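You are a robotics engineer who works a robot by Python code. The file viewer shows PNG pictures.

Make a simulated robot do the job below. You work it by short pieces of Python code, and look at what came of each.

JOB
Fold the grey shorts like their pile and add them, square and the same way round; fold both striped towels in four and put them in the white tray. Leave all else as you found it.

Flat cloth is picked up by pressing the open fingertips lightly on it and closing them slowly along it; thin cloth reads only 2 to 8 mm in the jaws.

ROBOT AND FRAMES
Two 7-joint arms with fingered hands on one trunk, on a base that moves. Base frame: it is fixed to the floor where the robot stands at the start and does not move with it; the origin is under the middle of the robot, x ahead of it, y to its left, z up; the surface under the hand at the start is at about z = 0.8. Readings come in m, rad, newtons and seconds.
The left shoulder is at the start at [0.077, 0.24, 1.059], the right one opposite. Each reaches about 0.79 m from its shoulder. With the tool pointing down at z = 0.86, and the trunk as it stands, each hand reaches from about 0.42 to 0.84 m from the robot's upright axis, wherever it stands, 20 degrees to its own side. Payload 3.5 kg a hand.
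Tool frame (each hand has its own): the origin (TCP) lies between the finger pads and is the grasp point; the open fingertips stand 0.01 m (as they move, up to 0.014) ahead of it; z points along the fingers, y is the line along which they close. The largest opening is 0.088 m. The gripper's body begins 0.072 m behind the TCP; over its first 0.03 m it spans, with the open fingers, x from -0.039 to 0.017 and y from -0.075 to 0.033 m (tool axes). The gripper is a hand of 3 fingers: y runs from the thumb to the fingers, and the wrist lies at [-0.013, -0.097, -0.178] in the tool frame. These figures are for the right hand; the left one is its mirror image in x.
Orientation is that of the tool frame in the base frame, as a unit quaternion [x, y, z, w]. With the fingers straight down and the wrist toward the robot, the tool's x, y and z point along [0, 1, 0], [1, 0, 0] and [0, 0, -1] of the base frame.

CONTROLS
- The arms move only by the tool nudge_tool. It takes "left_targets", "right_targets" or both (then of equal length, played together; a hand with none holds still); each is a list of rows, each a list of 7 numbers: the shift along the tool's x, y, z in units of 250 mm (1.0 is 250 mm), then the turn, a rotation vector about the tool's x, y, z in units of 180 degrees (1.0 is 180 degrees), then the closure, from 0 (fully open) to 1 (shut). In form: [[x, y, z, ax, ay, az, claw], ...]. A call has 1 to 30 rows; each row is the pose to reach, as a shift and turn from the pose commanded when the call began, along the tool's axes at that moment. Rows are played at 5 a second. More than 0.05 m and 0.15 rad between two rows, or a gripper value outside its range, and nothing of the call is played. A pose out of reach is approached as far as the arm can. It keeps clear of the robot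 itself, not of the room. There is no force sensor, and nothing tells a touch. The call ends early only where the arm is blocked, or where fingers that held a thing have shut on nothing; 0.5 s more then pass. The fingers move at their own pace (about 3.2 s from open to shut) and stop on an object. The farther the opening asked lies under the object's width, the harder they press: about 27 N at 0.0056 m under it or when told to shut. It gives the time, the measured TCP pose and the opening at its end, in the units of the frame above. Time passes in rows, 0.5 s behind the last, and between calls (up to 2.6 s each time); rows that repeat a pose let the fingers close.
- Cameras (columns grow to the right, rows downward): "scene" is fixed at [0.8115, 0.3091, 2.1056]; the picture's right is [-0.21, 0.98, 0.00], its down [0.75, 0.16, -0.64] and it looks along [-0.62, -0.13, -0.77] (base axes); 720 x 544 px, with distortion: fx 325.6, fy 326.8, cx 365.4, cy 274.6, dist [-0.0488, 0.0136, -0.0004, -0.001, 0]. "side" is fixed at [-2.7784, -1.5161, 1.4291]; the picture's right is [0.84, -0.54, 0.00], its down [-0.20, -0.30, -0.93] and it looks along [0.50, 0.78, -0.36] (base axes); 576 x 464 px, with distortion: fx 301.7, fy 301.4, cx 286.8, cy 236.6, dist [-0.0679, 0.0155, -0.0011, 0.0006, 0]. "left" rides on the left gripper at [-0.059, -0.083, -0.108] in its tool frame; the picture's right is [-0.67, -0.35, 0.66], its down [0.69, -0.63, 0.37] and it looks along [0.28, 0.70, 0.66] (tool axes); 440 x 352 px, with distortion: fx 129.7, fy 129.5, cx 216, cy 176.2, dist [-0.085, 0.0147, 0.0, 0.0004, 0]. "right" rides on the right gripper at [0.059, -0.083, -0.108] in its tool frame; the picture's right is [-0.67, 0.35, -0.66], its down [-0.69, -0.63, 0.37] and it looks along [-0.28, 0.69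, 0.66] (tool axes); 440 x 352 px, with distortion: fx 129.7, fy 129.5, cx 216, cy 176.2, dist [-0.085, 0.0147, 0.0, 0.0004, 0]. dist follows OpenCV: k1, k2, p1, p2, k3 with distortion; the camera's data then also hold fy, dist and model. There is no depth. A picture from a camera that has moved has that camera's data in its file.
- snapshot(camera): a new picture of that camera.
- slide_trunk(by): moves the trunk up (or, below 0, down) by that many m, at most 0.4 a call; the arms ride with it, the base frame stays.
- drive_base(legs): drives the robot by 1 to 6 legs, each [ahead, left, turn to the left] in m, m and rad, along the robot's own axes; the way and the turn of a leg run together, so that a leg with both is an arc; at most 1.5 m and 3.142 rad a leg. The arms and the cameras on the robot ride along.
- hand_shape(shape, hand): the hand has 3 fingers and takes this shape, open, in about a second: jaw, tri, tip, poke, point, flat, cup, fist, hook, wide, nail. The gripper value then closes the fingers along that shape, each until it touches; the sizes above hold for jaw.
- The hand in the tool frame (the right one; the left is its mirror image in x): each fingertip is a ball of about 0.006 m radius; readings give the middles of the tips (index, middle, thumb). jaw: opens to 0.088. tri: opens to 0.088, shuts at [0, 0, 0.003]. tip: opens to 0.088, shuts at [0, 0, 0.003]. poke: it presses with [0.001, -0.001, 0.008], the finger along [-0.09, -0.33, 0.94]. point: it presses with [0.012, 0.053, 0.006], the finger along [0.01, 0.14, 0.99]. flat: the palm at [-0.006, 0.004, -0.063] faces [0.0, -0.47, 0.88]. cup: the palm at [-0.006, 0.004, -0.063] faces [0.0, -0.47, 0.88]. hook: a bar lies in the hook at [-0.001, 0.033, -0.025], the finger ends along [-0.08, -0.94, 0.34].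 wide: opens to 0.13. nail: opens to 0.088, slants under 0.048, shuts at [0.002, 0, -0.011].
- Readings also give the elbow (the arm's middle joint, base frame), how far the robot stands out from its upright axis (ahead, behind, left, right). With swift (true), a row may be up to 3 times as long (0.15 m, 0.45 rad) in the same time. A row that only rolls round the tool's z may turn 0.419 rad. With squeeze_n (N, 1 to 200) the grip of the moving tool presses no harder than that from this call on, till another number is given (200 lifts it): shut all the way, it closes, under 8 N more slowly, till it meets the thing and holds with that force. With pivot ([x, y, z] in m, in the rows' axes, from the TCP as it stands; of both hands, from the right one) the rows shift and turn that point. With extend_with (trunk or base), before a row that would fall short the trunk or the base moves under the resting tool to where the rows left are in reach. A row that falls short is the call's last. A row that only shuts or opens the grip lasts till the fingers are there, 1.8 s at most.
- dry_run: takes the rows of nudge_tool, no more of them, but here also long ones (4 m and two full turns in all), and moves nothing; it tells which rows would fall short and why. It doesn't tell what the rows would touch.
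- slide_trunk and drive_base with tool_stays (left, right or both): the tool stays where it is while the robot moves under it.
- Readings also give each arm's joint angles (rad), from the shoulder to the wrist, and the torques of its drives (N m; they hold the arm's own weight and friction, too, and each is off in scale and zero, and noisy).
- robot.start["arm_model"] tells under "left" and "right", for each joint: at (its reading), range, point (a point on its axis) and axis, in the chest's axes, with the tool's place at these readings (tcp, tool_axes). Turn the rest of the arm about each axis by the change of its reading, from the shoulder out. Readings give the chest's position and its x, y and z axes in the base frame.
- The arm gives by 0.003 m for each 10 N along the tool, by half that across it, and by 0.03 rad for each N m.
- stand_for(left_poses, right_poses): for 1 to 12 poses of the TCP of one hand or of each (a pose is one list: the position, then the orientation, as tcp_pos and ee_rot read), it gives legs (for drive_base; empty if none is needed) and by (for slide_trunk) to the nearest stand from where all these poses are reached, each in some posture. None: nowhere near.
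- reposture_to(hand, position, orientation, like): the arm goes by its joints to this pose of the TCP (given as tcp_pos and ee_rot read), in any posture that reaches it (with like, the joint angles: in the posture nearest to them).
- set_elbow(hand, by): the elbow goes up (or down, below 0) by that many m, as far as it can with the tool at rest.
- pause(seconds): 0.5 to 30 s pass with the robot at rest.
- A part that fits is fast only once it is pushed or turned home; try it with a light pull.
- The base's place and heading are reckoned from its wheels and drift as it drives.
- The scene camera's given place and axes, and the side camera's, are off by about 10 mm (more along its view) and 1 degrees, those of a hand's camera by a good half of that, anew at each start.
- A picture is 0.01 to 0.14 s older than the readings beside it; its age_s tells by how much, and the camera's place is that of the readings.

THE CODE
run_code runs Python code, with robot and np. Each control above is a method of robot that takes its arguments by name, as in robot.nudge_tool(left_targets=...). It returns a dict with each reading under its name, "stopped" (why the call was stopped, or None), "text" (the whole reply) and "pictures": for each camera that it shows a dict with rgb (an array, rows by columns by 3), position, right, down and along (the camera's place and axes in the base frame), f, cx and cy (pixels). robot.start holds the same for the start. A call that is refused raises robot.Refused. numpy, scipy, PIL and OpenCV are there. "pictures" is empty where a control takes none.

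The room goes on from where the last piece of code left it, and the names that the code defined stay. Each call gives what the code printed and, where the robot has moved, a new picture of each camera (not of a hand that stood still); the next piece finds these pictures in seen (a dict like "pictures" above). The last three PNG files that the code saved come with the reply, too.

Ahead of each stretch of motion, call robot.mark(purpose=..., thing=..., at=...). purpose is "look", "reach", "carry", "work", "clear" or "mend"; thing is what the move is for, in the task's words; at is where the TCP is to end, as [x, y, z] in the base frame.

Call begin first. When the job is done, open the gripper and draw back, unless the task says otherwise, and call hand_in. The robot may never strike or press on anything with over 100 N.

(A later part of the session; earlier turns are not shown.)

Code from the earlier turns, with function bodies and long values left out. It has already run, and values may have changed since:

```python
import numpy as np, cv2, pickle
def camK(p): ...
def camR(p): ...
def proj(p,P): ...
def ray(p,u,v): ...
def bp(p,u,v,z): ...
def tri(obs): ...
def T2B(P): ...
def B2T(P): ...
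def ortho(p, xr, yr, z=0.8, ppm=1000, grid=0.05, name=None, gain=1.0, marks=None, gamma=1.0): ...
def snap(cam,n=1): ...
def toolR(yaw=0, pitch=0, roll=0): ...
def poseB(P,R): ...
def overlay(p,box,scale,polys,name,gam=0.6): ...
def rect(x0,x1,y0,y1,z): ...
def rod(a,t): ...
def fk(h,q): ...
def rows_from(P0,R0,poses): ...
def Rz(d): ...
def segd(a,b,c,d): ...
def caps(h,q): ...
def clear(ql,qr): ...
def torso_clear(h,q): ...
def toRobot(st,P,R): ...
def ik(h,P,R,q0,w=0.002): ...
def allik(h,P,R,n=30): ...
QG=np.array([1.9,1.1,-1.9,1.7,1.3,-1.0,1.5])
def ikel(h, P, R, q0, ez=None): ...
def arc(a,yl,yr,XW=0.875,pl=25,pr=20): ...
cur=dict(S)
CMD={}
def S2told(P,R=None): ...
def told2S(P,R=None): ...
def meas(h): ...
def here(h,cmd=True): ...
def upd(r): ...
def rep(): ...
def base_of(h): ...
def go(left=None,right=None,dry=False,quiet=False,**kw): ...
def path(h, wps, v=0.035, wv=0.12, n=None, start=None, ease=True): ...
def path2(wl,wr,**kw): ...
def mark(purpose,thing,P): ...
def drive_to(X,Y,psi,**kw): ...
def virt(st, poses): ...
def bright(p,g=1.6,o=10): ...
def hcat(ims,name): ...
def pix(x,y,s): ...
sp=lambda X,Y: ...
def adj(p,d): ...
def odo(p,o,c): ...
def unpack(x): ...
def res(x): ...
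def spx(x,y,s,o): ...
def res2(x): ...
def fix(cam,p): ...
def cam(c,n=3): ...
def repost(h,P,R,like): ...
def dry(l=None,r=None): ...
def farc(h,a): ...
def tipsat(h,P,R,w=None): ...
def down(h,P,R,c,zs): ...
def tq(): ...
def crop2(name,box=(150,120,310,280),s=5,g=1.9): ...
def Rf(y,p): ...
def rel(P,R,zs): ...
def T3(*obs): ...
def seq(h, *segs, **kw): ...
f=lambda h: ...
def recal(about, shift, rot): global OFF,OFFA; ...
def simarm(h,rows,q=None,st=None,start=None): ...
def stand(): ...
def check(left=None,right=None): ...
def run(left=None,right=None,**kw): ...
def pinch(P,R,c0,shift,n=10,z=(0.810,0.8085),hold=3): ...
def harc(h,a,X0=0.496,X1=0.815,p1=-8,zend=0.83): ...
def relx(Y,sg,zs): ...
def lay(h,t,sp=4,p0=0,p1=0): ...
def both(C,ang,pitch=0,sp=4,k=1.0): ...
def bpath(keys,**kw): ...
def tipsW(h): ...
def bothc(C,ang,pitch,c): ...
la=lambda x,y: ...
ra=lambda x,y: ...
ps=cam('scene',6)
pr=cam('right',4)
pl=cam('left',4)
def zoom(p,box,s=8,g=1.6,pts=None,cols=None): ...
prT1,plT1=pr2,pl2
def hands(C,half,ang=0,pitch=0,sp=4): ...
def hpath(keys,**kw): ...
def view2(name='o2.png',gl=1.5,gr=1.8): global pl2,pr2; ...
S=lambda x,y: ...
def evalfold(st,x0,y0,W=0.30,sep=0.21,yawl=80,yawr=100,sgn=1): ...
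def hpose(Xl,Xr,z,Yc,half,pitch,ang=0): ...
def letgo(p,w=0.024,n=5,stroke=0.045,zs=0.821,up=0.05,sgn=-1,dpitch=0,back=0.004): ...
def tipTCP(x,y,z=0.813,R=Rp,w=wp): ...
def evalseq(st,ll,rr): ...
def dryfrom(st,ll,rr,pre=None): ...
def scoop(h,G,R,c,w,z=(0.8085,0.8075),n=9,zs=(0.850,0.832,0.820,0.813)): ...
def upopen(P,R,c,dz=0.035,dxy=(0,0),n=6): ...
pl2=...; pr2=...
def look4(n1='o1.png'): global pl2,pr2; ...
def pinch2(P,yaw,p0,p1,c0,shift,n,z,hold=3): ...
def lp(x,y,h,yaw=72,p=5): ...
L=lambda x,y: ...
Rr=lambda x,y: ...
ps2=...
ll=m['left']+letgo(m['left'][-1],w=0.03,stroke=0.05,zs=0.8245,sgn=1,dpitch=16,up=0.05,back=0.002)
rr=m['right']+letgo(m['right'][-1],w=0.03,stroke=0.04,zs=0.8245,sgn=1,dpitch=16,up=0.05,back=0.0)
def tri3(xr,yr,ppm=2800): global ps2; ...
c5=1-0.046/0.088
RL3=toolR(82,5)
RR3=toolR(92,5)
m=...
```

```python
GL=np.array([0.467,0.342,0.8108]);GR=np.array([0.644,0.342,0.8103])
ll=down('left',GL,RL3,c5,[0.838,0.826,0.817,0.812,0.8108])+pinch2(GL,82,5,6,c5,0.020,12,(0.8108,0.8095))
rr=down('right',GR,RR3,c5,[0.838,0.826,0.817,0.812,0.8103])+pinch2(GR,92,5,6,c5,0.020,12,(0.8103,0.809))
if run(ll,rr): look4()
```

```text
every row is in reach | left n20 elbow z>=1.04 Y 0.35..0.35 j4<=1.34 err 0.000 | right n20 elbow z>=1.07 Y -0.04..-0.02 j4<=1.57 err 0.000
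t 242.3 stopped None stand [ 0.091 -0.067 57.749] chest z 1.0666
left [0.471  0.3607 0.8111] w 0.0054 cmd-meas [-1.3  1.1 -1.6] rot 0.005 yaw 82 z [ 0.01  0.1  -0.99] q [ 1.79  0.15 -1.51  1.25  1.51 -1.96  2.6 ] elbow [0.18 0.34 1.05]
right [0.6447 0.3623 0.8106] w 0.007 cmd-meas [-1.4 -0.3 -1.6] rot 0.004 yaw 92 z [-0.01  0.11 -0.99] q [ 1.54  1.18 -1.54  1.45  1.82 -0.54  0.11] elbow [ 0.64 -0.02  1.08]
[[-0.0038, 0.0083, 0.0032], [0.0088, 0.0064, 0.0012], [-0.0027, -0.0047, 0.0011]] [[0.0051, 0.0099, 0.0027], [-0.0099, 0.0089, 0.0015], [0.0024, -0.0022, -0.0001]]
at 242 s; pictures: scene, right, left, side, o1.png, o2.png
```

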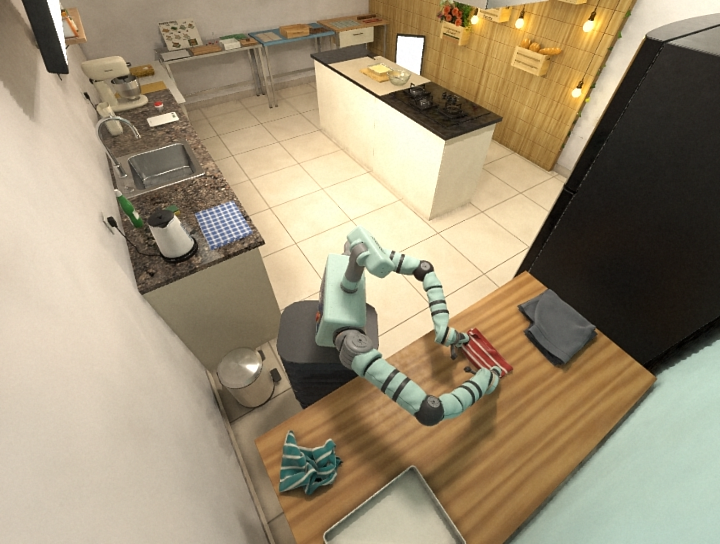

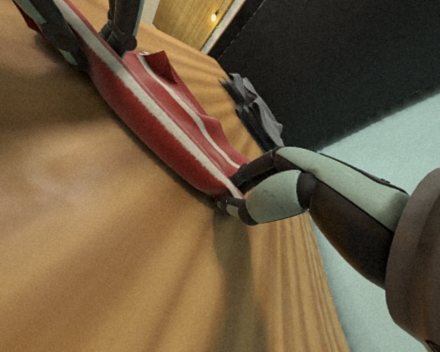

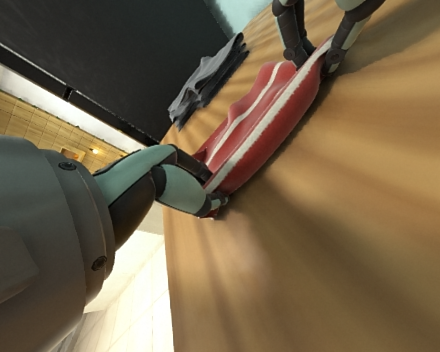

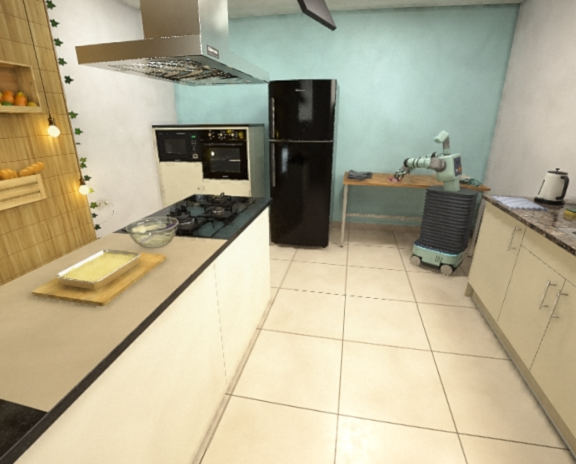

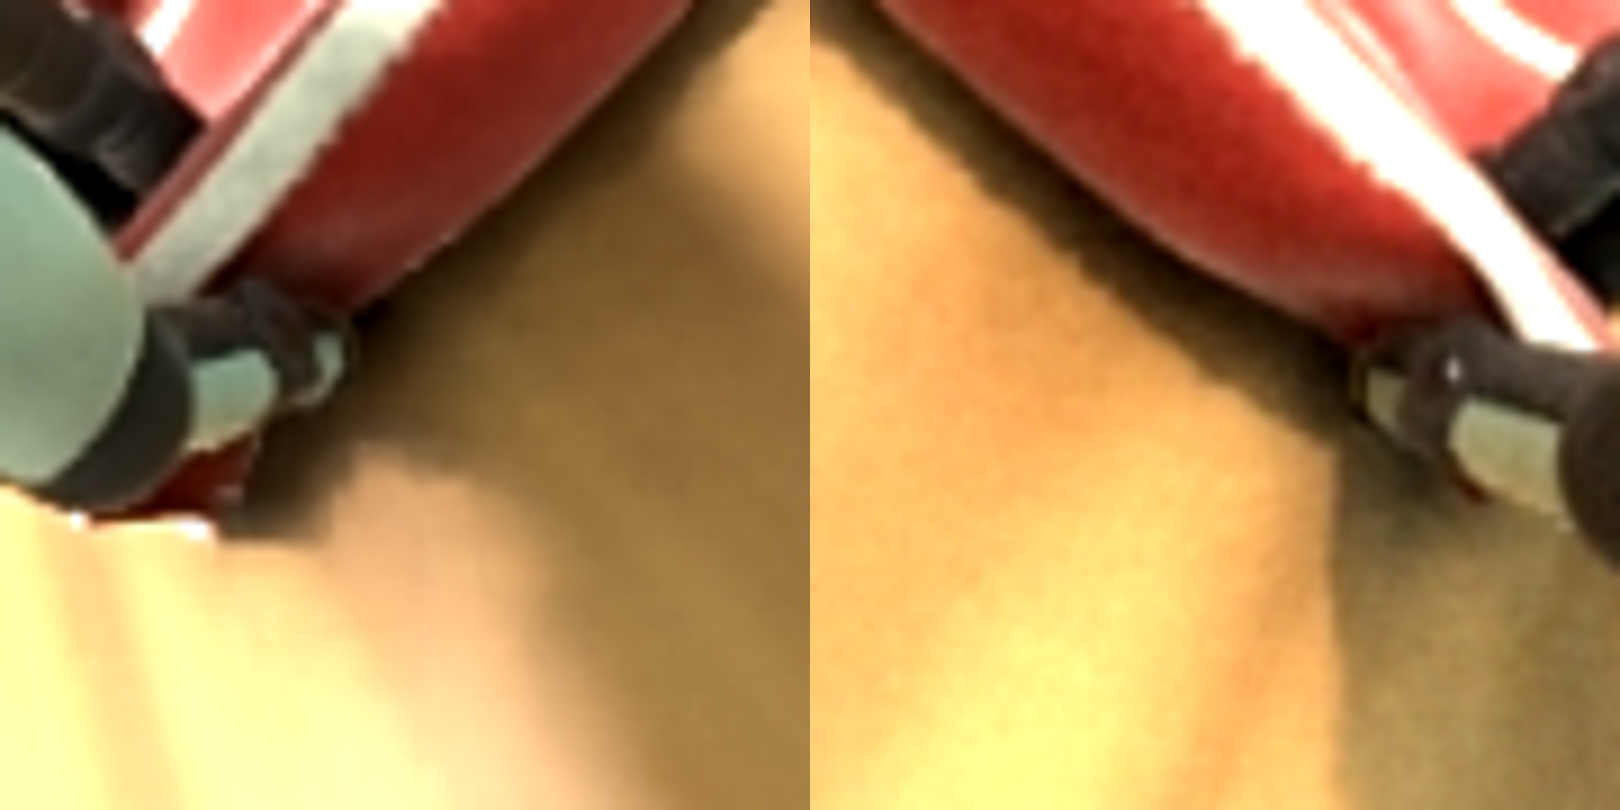

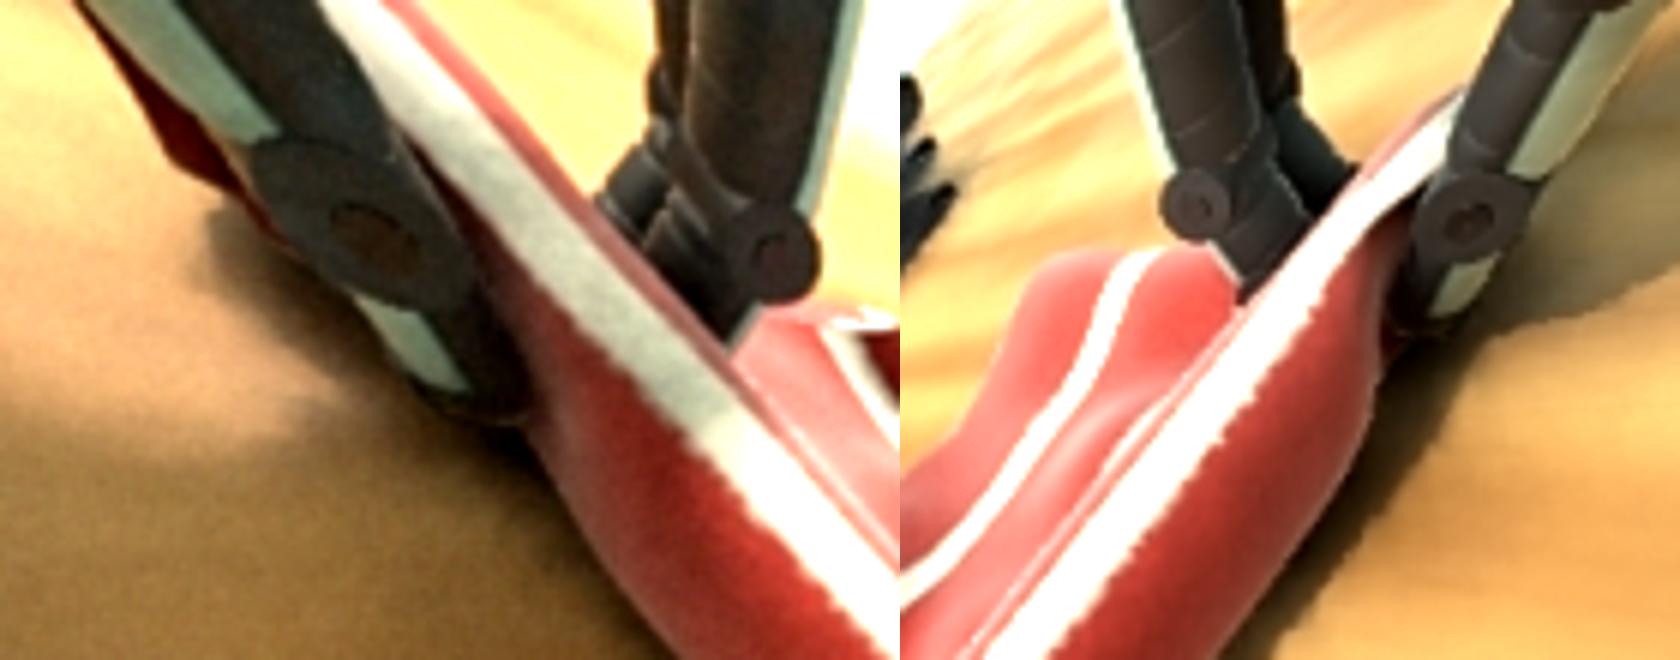

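```python
TK=[([0.80,-0.25,1.02],0.087,0,15,5),([0.935,-0.283,0.97],0.087,0,28,5),([0.87,-0.283,0.875],0.087,0,16,5),([0.812,-0.283,0.822],0.087,0,6,5)]
W=[hands(*k) for k in TK]
for st in ([0.12,-0.12,-8],[0.12,-0.18,0],[0.12,-0.16,-5],[0.12,-0.2,3]):
    st=np.array(st);print(st,evalseq(st,[w[0] for w in W],[w[1] for w in W]))
    q,e=ikel('right',*toRobot(st,*W[0][1][:2]),QG);print('   right elbow',np.round([a[2] for a in simarm('right',[w[1] for w in W],q=q,st=st)],2).tolist())
```

```text
[ 0.12 -0.12 -8.  ] l err 0.000 el 1.12 j2 0.38..0.76 j4 0.71..1.48 j7 1.58..1.81 | r err 0.000 el 1.11 j2 0.62..0.97 j4 0.69..1.46 j7 0.66..1.20 clr 0.023
   right elbow [[0.42, -0.51, 1.21], [0.49, -0.45, 1.11], [0.47, -0.49, 1.11], [0.46, -0.51, 1.11]]
[ 0.12 -0.18  0.  ] l err 0.000 el 1.11 j2 0.26..0.71 j4 0.56..1.43 j7 1.34..1.67 | r err 0.000 el 1.13 j2 0.83..1.08 j4 1.04..1.63 j7 1.33..1.48 clr 0.023
   right elbow [[0.46, -0.56, 1.22], [0.51, -0.51, 1.14], [0.5, -0.53, 1.13], [0.5, -0.55, 1.13]]
[ 0.12 -0.16 -5.  ] l err 0.000 el 1.12 j2 0.41..0.80 j4 0.76..1.51 j7 1.56..1.78 | r err 0.000 el 1.12 j2 0.68..0.98 j4 0.85..1.52 j7 1.07..1.35 clr 0.023
   right elbow [[0.44, -0.54, 1.22], [0.5, -0.48, 1.13], [0.49, -0.51, 1.12], [0.48, -0.53, 1.12]]
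[ 0.12 -0.2   3.  ] l err 0.000 el 1.10 j2 0.18..0.68 j4 0.42..1.40 j7 1.16..1.60 | r err 0.000 el 1.13 j2 0.90..1.12 j4 1.13..1.68 j7 1.45..1.57 clr 0.023
   right elbow [[0.47, -0.57, 1.22], [0.52, -0.53, 1.14], [0.51, -0.55, 1.13], [0.51, -0.56, 1.13]]
at 242 s; pictures: none, as the robot has not moved
```

```python
ST3=np.array([0.12,-0.14,-6]);e=virt(ST3,list(hands([0.78,-0.255,1.01],0.087,0,15,5)))
W=[hands([0.5565,0.405,0.862],0.087,90,6,5),hands([0.55,0.45,0.94],0.087,86,8,5),e]
m=path2([w[0] for w in W],[w[1] for w in W],v=0.026)
mark('carry','red striped towel (to the white tray)',[0.78,-0.168,1.01])
if run(**m):
    if min(cur['left_width'],cur['right_width'])>0.002:
        drive_to(*ST3);CMD.clear()
    view2();ps2=cam('scene',3)
    hcat([ortho(bright(p,g),(0.68,1.02),(-0.50,-0.06),z=0.848,ppm=1400,grid=0.02) for p,g in((pl2,1.1),(pr2,1.3),(ps2,1.1))],'o1.png')
```

```text
every row is in reach | left n12 elbow z>=1.05 Y 0.35..0.43 j4<=1.58 err 0.000 | right n12 elbow z>=1.07 Y -0.02..0.04 j4<=1.63 err 0.000
t 245.4 stopped None stand [ 0.09  -0.065 57.749] chest z 1.0665
left [0.4076 0.513  1.0103] w 0.0032 cmd-meas [-0.  -0.  -0.3] rot 0.006 yaw 59 z [ 0.14  0.22 -0.97] q [ 1.88  0.76 -1.25  1.58  1.36 -1.64  1.81] elbow [0.04 0.43 1.13]
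right [0.5652 0.4369 1.0106] w 0.0067 cmd-meas [-1.6 -0.9 -0.6] rot 0.004 yaw 69 z [ 0.1   0.24 -0.96] q [ 2.14  1.08 -1.74  1.63  1.42 -0.92  1.36] elbow [0.59 0.02 1.2 ]
t 248.9 stopped None stand [ 0.123 -0.145 -3.471] chest z 1.0666
left [ 0.7822 -0.1449  1.0103] w 0.003 cmd-meas [ 5.2 -0.9 -0.3] rot 0.004 yaw -3 z [ 0.26 -0.01 -0.97] q [ 1.88  0.76 -1.25  1.58  1.37 -1.64  1.8 ] elbow [0.53 0.14 1.13]
right [ 0.7907 -0.3193  1.0112] w 0.0064 cmd-meas [ 3.6 -0.4 -1.2] rot 0.006 yaw 8 z [ 0.26  0.03 -0.97] q [ 2.14  1.08 -1.74  1.64  1.42 -0.92  1.36] elbow [ 0.44 -0.54  1.2 ]
at 251 s; pictures: scene, right, left, side, o2.png, o1.png
```

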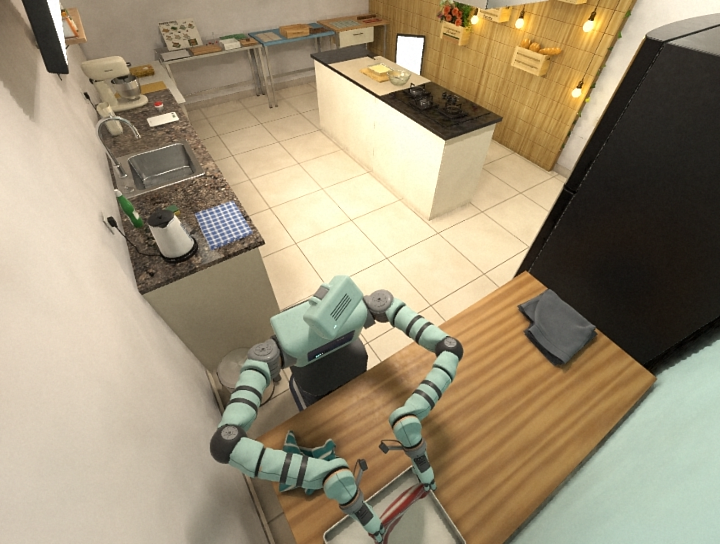

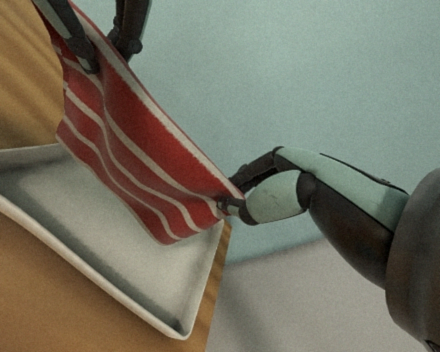

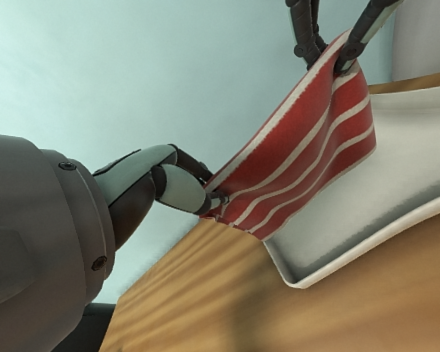

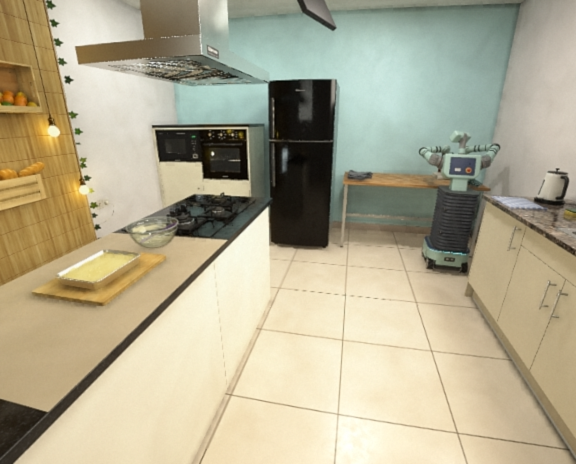

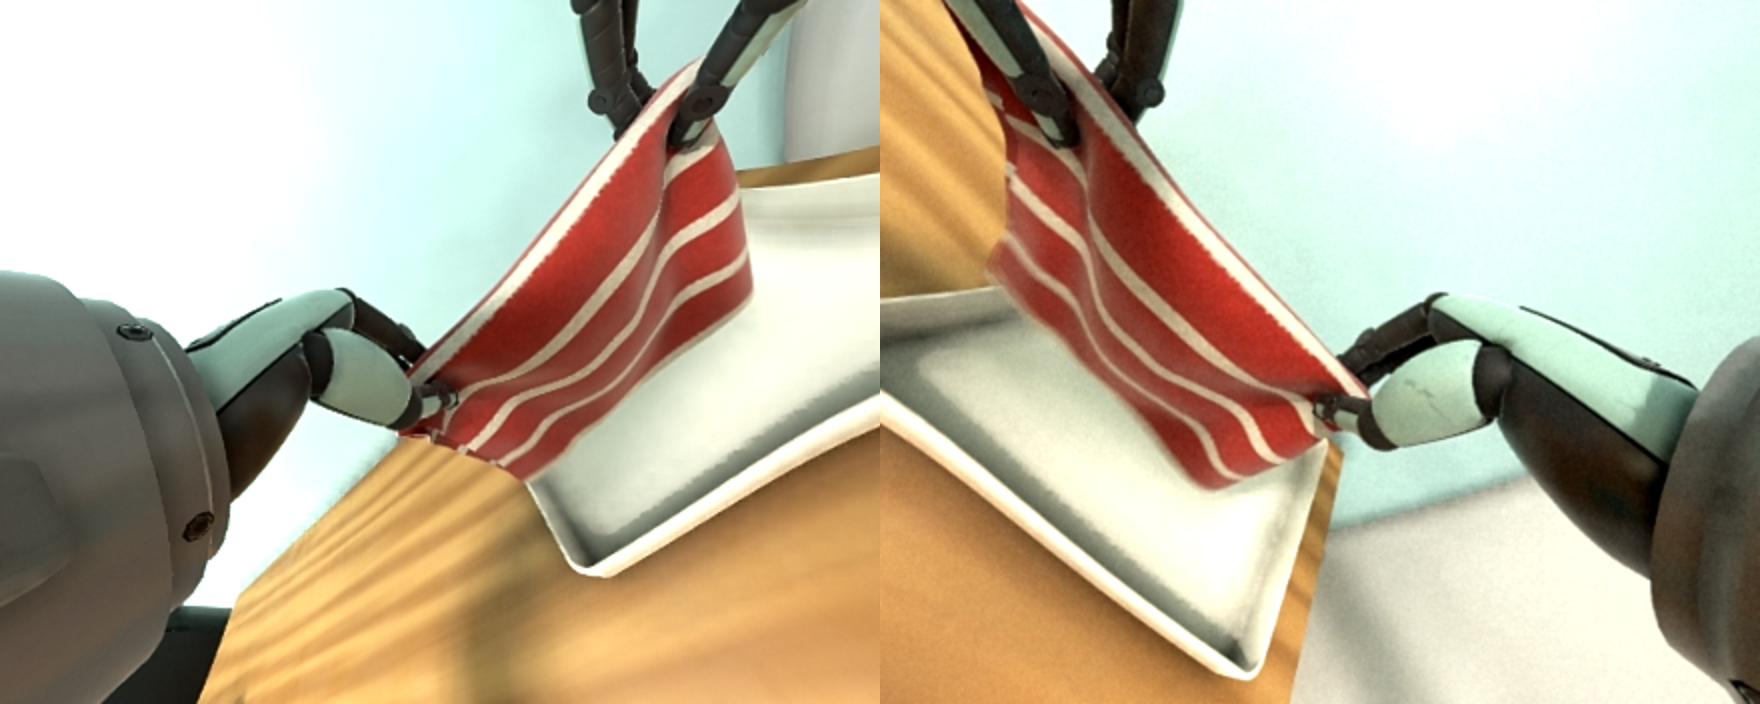

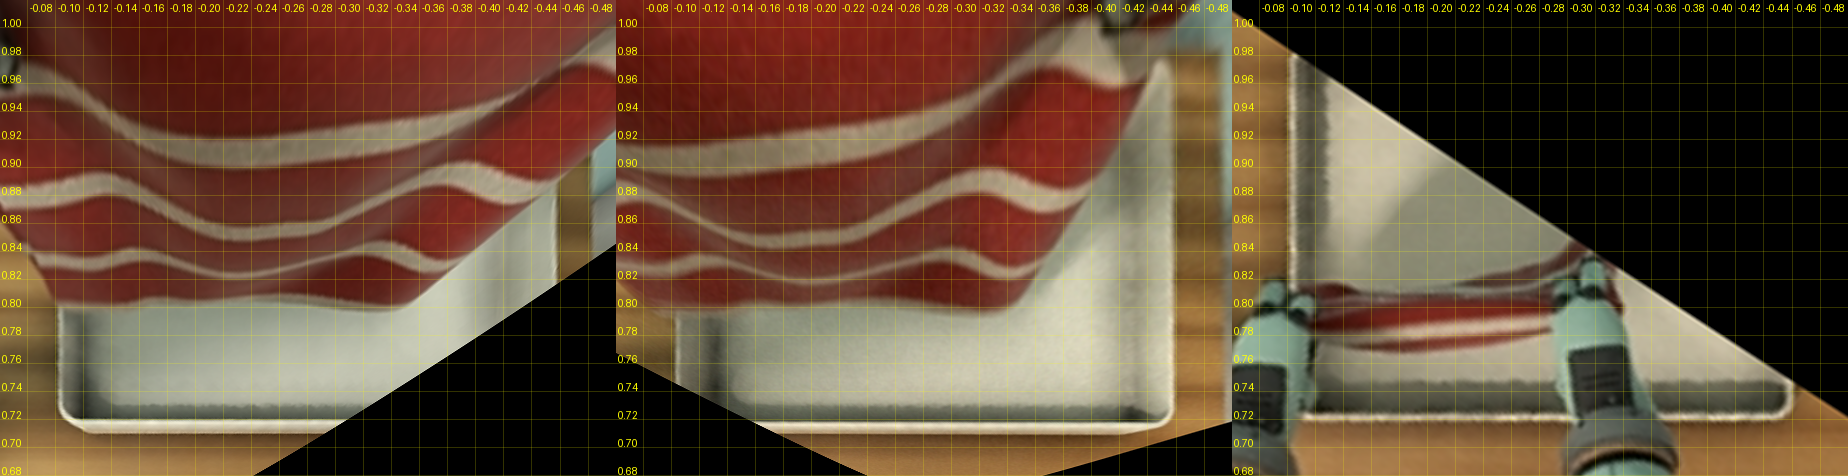

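```python
recal([0.717,-0.28],[0.004,-0.001],0)
pr2=cam('right',4);pl2=cam('left',4)
hcat([zoom(pl2,(265,235,335,300),7,1.1),zoom(pr2,(140,280,210,345),7,1.3),zoom(ps,(390,455,440,500),9,1.0),zoom(ps,(315,510,355,544),9,1.0)],'o1.png')
hcat([ortho(bright(p,g),(0.70,0.80),yr,z=0.808,ppm=4500,grid=0.01) for p,g,yr in((pl2,1.1,(-0.18,-0.08)),(ps,1.0,(-0.18,-0.08)),(pr2,1.3,(-0.48,-0.38)),(ps,1.0,(-0.48,-0.38)))],'o2.png')
print(B2T(pl2['position']),B2T(pr2['position']))
```

```text
[ 0.67587017 -0.19576761  1.09360293] [ 0.68507973 -0.27223087  1.08438227]
at 251 s; pictures: o1.png, o2.png
```

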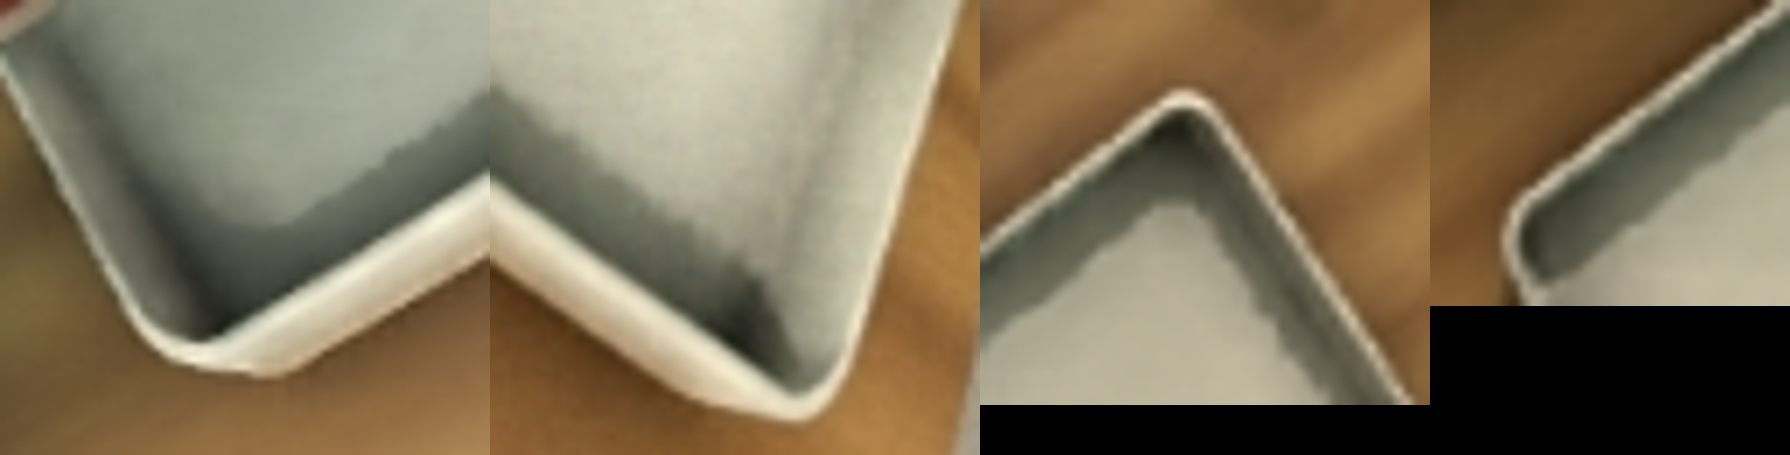

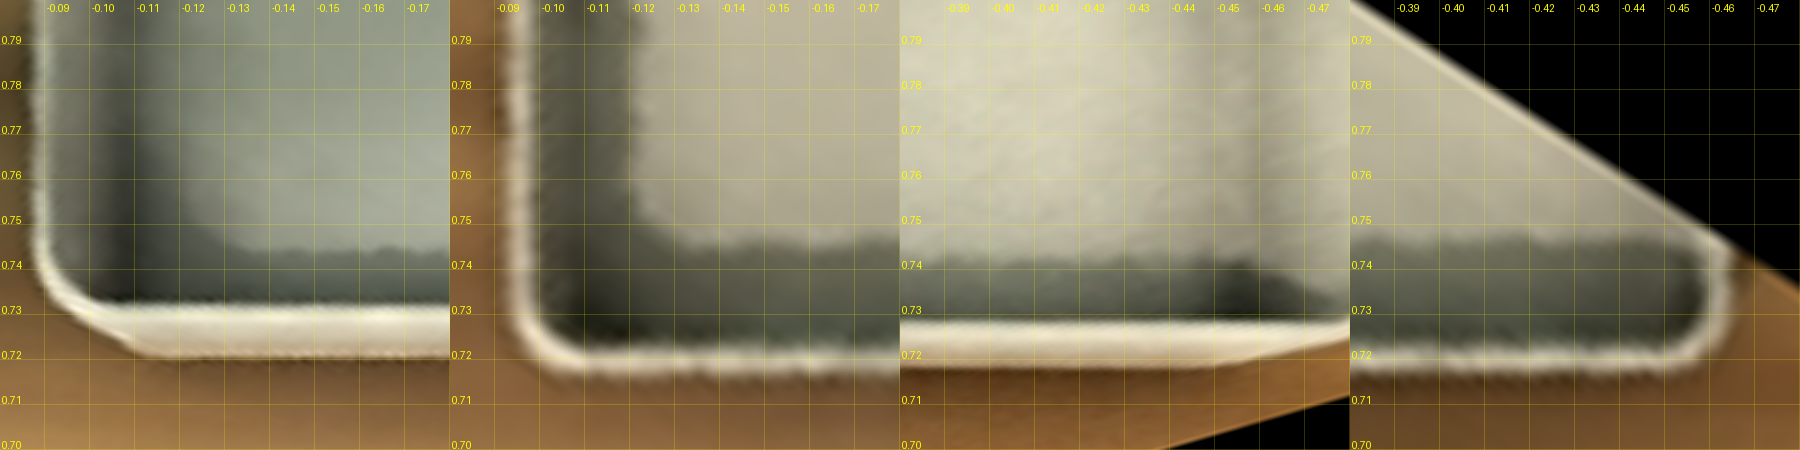

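```python
Yc=-0.286
k1=[([0.88,-0.275,0.985],0.087,1,20,5),([0.938,Yc,0.948],0.087,0,23,5)]
k2=[([0.915,Yc,0.918],0.087,0,21,5),([0.86,Yc,0.868],0.087,0,14,5),([0.822,Yc,0.833],0.087,0,9,5),([0.810,Yc,0.8255],0.087,0,8,5)]
m=hpath(k1,v=0.03);W=[hands(*k) for k in k2]
ll=m['left']+path('left',[w[0] for w in W],start=m['left'][-1],n=11);rr=m['right']+path('right',[w[1] for w in W],start=m['right'][-1],n=11)
mark('carry','red striped towel (into the white tray)',W[-1][0][0])
if run(ll,rr):
    view2(gl=1.2,gr=1.4);ps2=cam('scene',3)
    hcat([ortho(bright(p,g),(0.70,1.0),(-0.47,-0.09),z=0.815,ppm=1600,grid=0.02) for p,g in((pl2,1.1),(pr2,1.3),(ps2,1.1))],'o1.png')
```

```text
every row is in reach | left n18 elbow z>=1.03 Y -0.02..0.13 j4<=1.51 err 0.000 | right n18 elbow z>=1.10 Y -0.55..-0.48 j4<=1.58 err 0.000
t 254.6 stopped None stand [ 0.127 -0.146 -3.45 ] chest z 1.0667
left [ 0.8107 -0.199   0.825 ] w 0.003 cmd-meas [-0.7 -0.   0.5] rot 0.006 yaw -5 z [ 0.14 -0.01 -0.99] q [ 1.64  0.44 -1.33  1.2   1.09 -1.34  1.66] elbow [0.54 0.07 1.03]
right [ 0.8109 -0.3734  0.8252] w 0.0059 cmd-meas [-0.9  0.4  0.3] rot 0.004 yaw 5 z [ 0.14  0.01 -0.99] q [ 1.79  0.98 -1.79  1.46  1.15 -0.7   1.38] elbow [ 0.47 -0.55  1.11]
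at 256 s; pictures: scene, right, left, side, o2.png, o1.png
```

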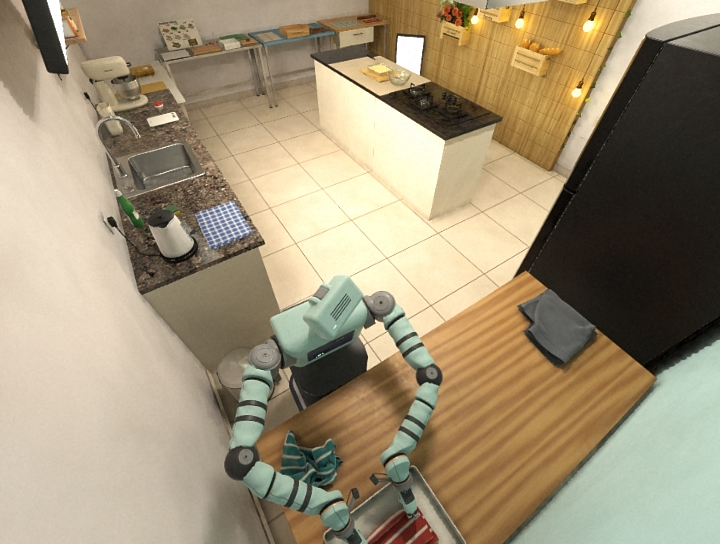

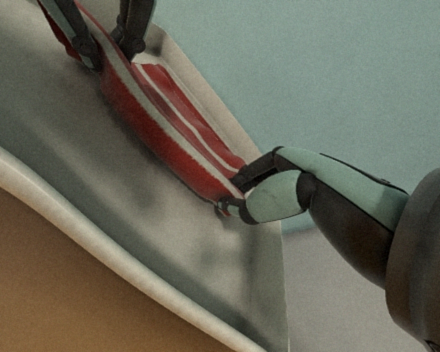

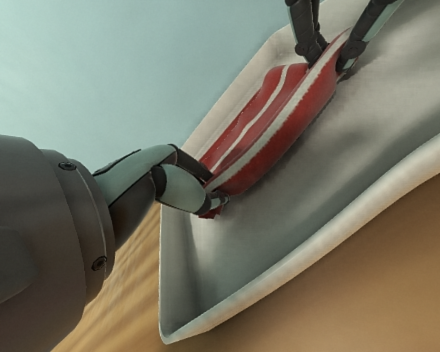

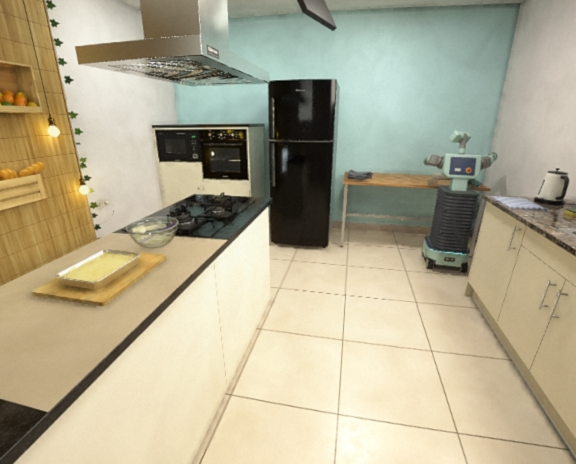

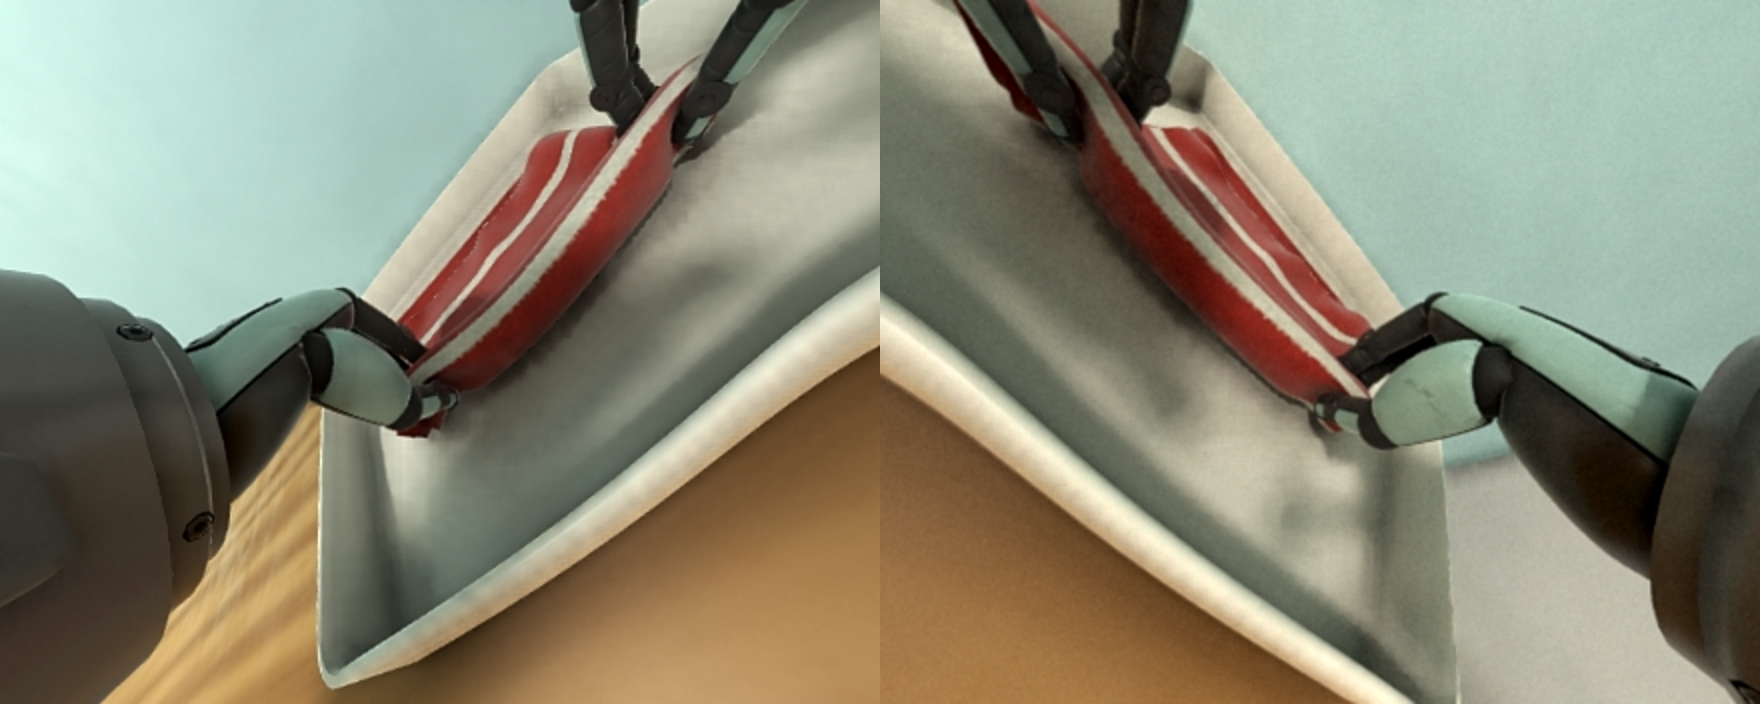

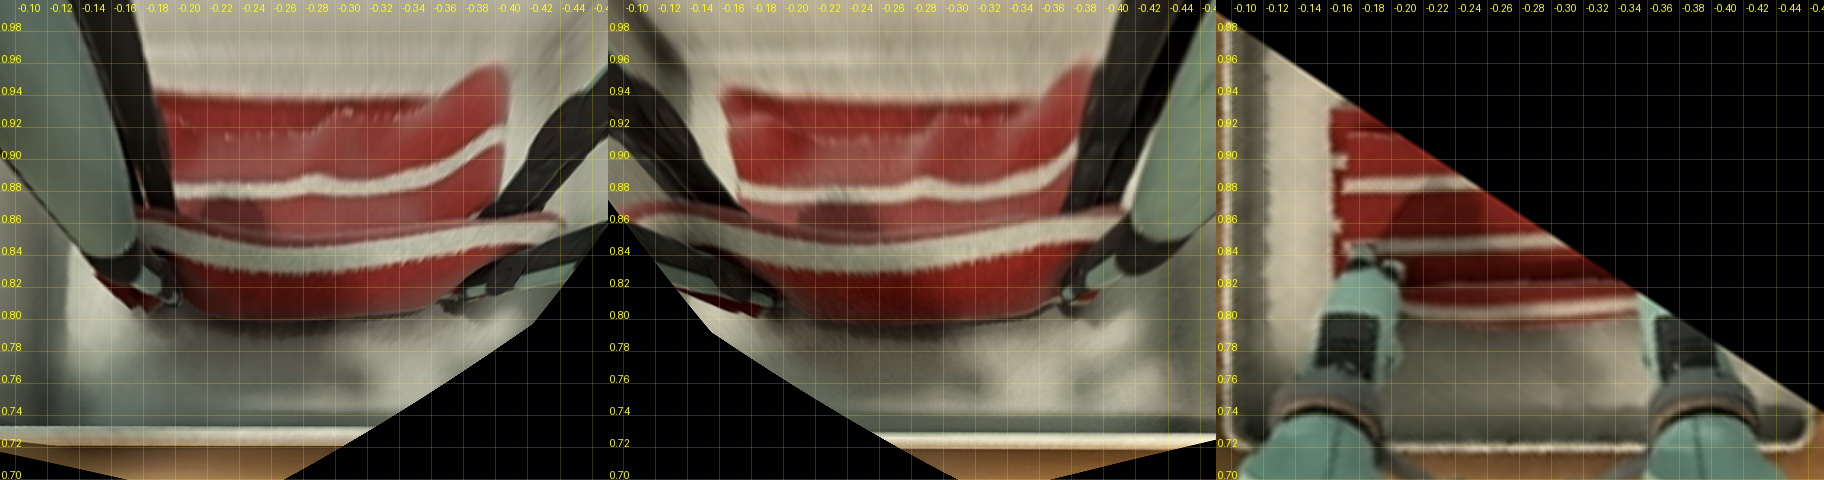

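```python
mark('clear','red striped towel',[0.78,-0.2,0.93])
ll=letgo(here('left')+(1,),w=0.036,stroke=0.010,zs=0.828,dpitch=-8,up=0.07,back=0.0);rr=letgo(here('right')+(1,),w=0.036,stroke=0.010,zs=0.828,dpitch=-8,up=0.07,back=0.0)
ll=ll[:5]+ll[6:9:2]+ll[9:];rr=rr[:5]+rr[6:9:2]+rr[9:]
ll+=path('left',[(np.array([0.74,-0.19,0.95]),toolR(-8,5),0.55)],start=ll[-1],n=3);rr+=path('right',[(np.array([0.74,-0.365,0.95]),toolR(5,5),0.55)],start=rr[-1],n=3)
if run(ll,rr):
    view2(gl=1.2,gr=1.4);ps2=cam('scene',3)
    hcat([ortho(bright(p,g),(0.70,1.0),(-0.47,-0.09),z=0.815,ppm=1600,grid=0.02) for p,g in((pl2,1.1),(pr2,1.3),(ps2,1.1))],'o1.png')
```

```text
every row is in reach | left n13 elbow z>=1.03 Y 0.07..0.11 j4<=1.60 err 0.000 | right n13 elbow z>=1.11 Y -0.58..-0.55 j4<=1.81 err 0.000
t 260.2 stopped None stand [ 0.127 -0.146 -3.45 ] chest z 1.0665
left [ 0.7397 -0.1906  0.9498] w 0.039 cmd-meas [0.3 0.6 0.2] rot 0.004 yaw -8 z [ 0.09 -0.01 -1.  ] q [ 1.82  0.65 -1.25  1.59  1.46 -1.66  1.81] elbow [0.55 0.11 1.11]
right [ 0.7403 -0.3653  0.9498] w 0.0386 cmd-meas [-0.3  0.3  0.2] rot 0.002 yaw 5 z [ 0.09  0.01 -1.  ] q [ 2.09  1.21 -1.8   1.8   1.5  -0.98  1.37] elbow [ 0.42 -0.58  1.19]
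at 260 s; pictures: scene, right, left, side, o2.png, o1.png
```

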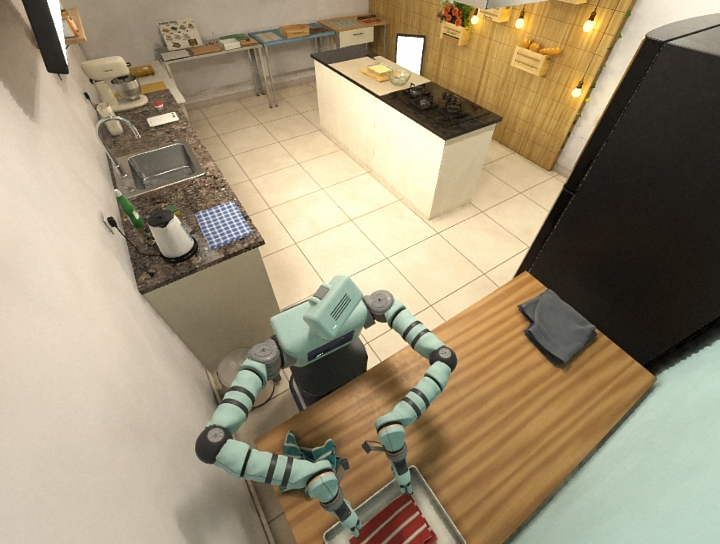

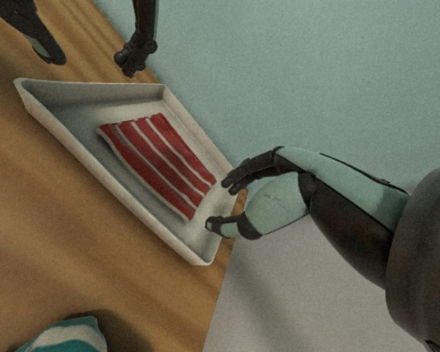

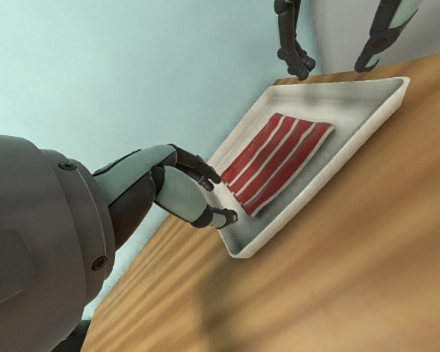

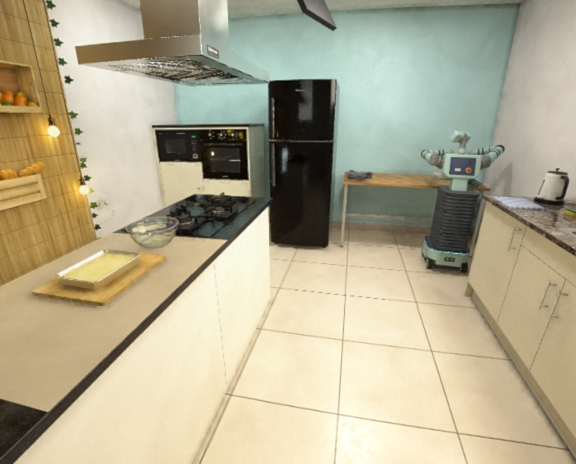

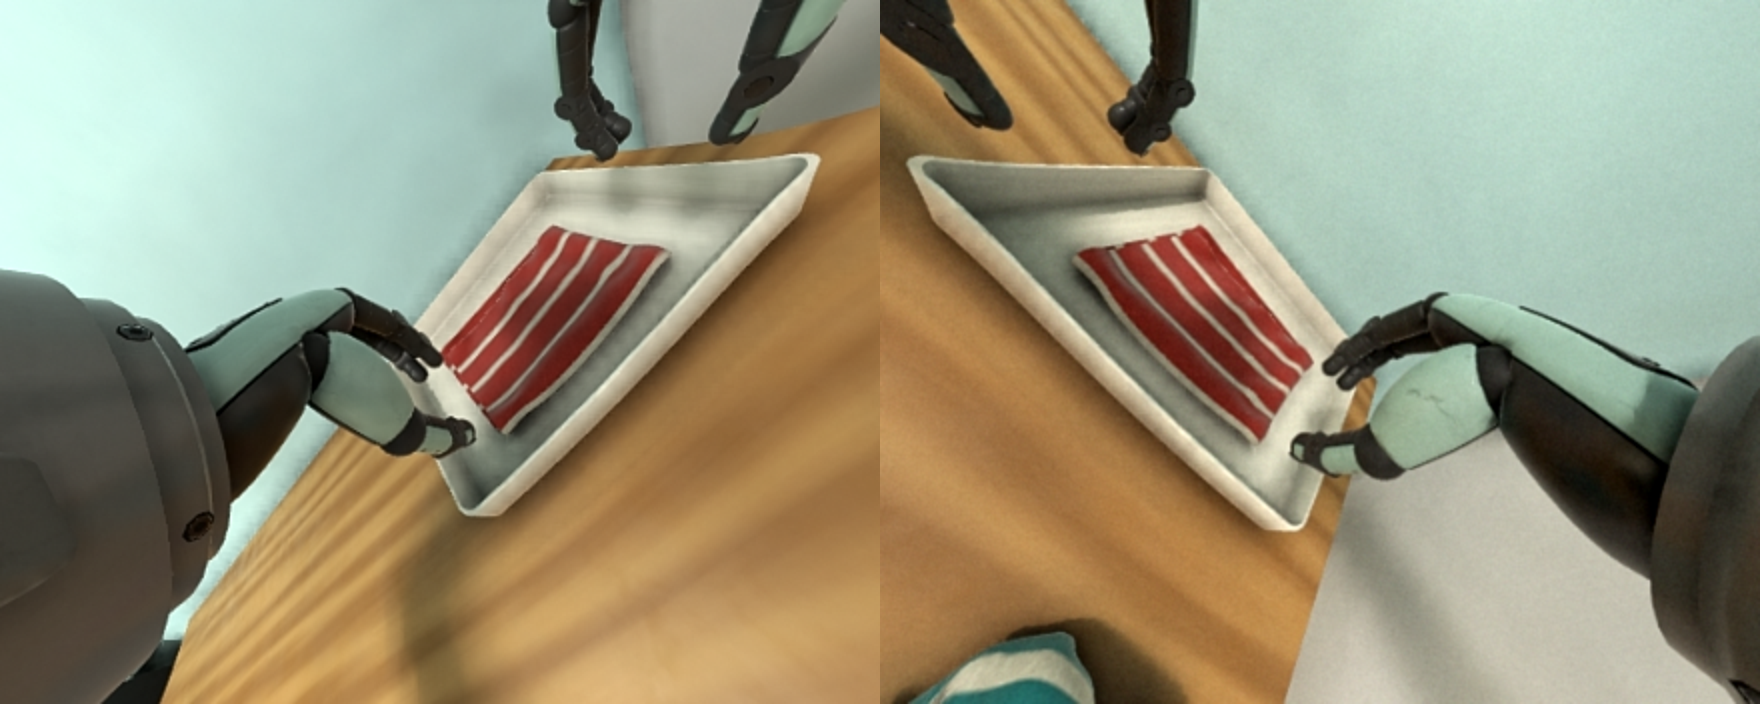

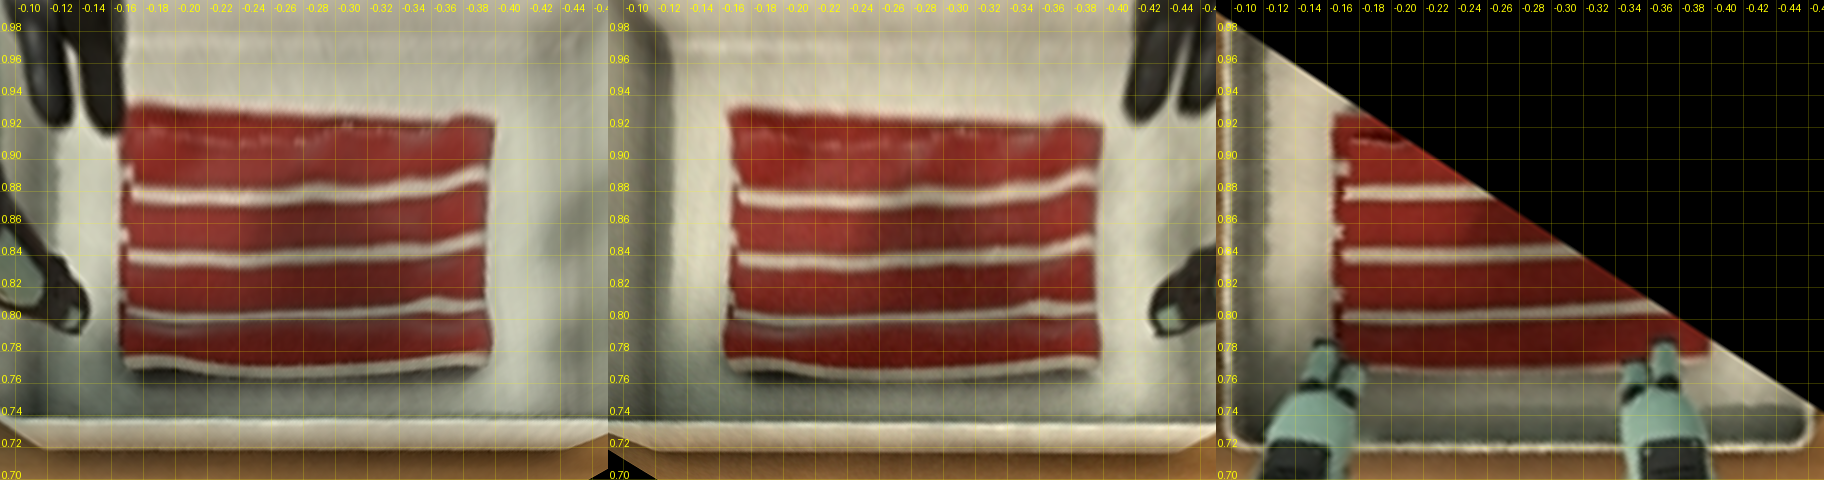

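```python
ortho(bright(ps,1.6),(0.35,0.65),(-0.56,-0.27),z=0.82,ppm=3300,grid=0.02,name='o1.png')
hcat([zoom(prT1,(140,215,305,352),6,2.2),zoom(plT1,(320,0,440,115),7,2.2)],'o2.png')
hcat([zoom(pl,(325,0,440,75),8,1.6),zoom(pr,(220,165,310,255),8,2.4)],'o3.png')
print(B2T(prT1['position']),B2T(plT1['position']))
```

```text
[ 0.50020934 -0.25148514  0.9463591 ] [ 0.52700936 -0.1298799   0.97437568]
at 260 s; pictures: o1.png, o2.png, o3.png
```

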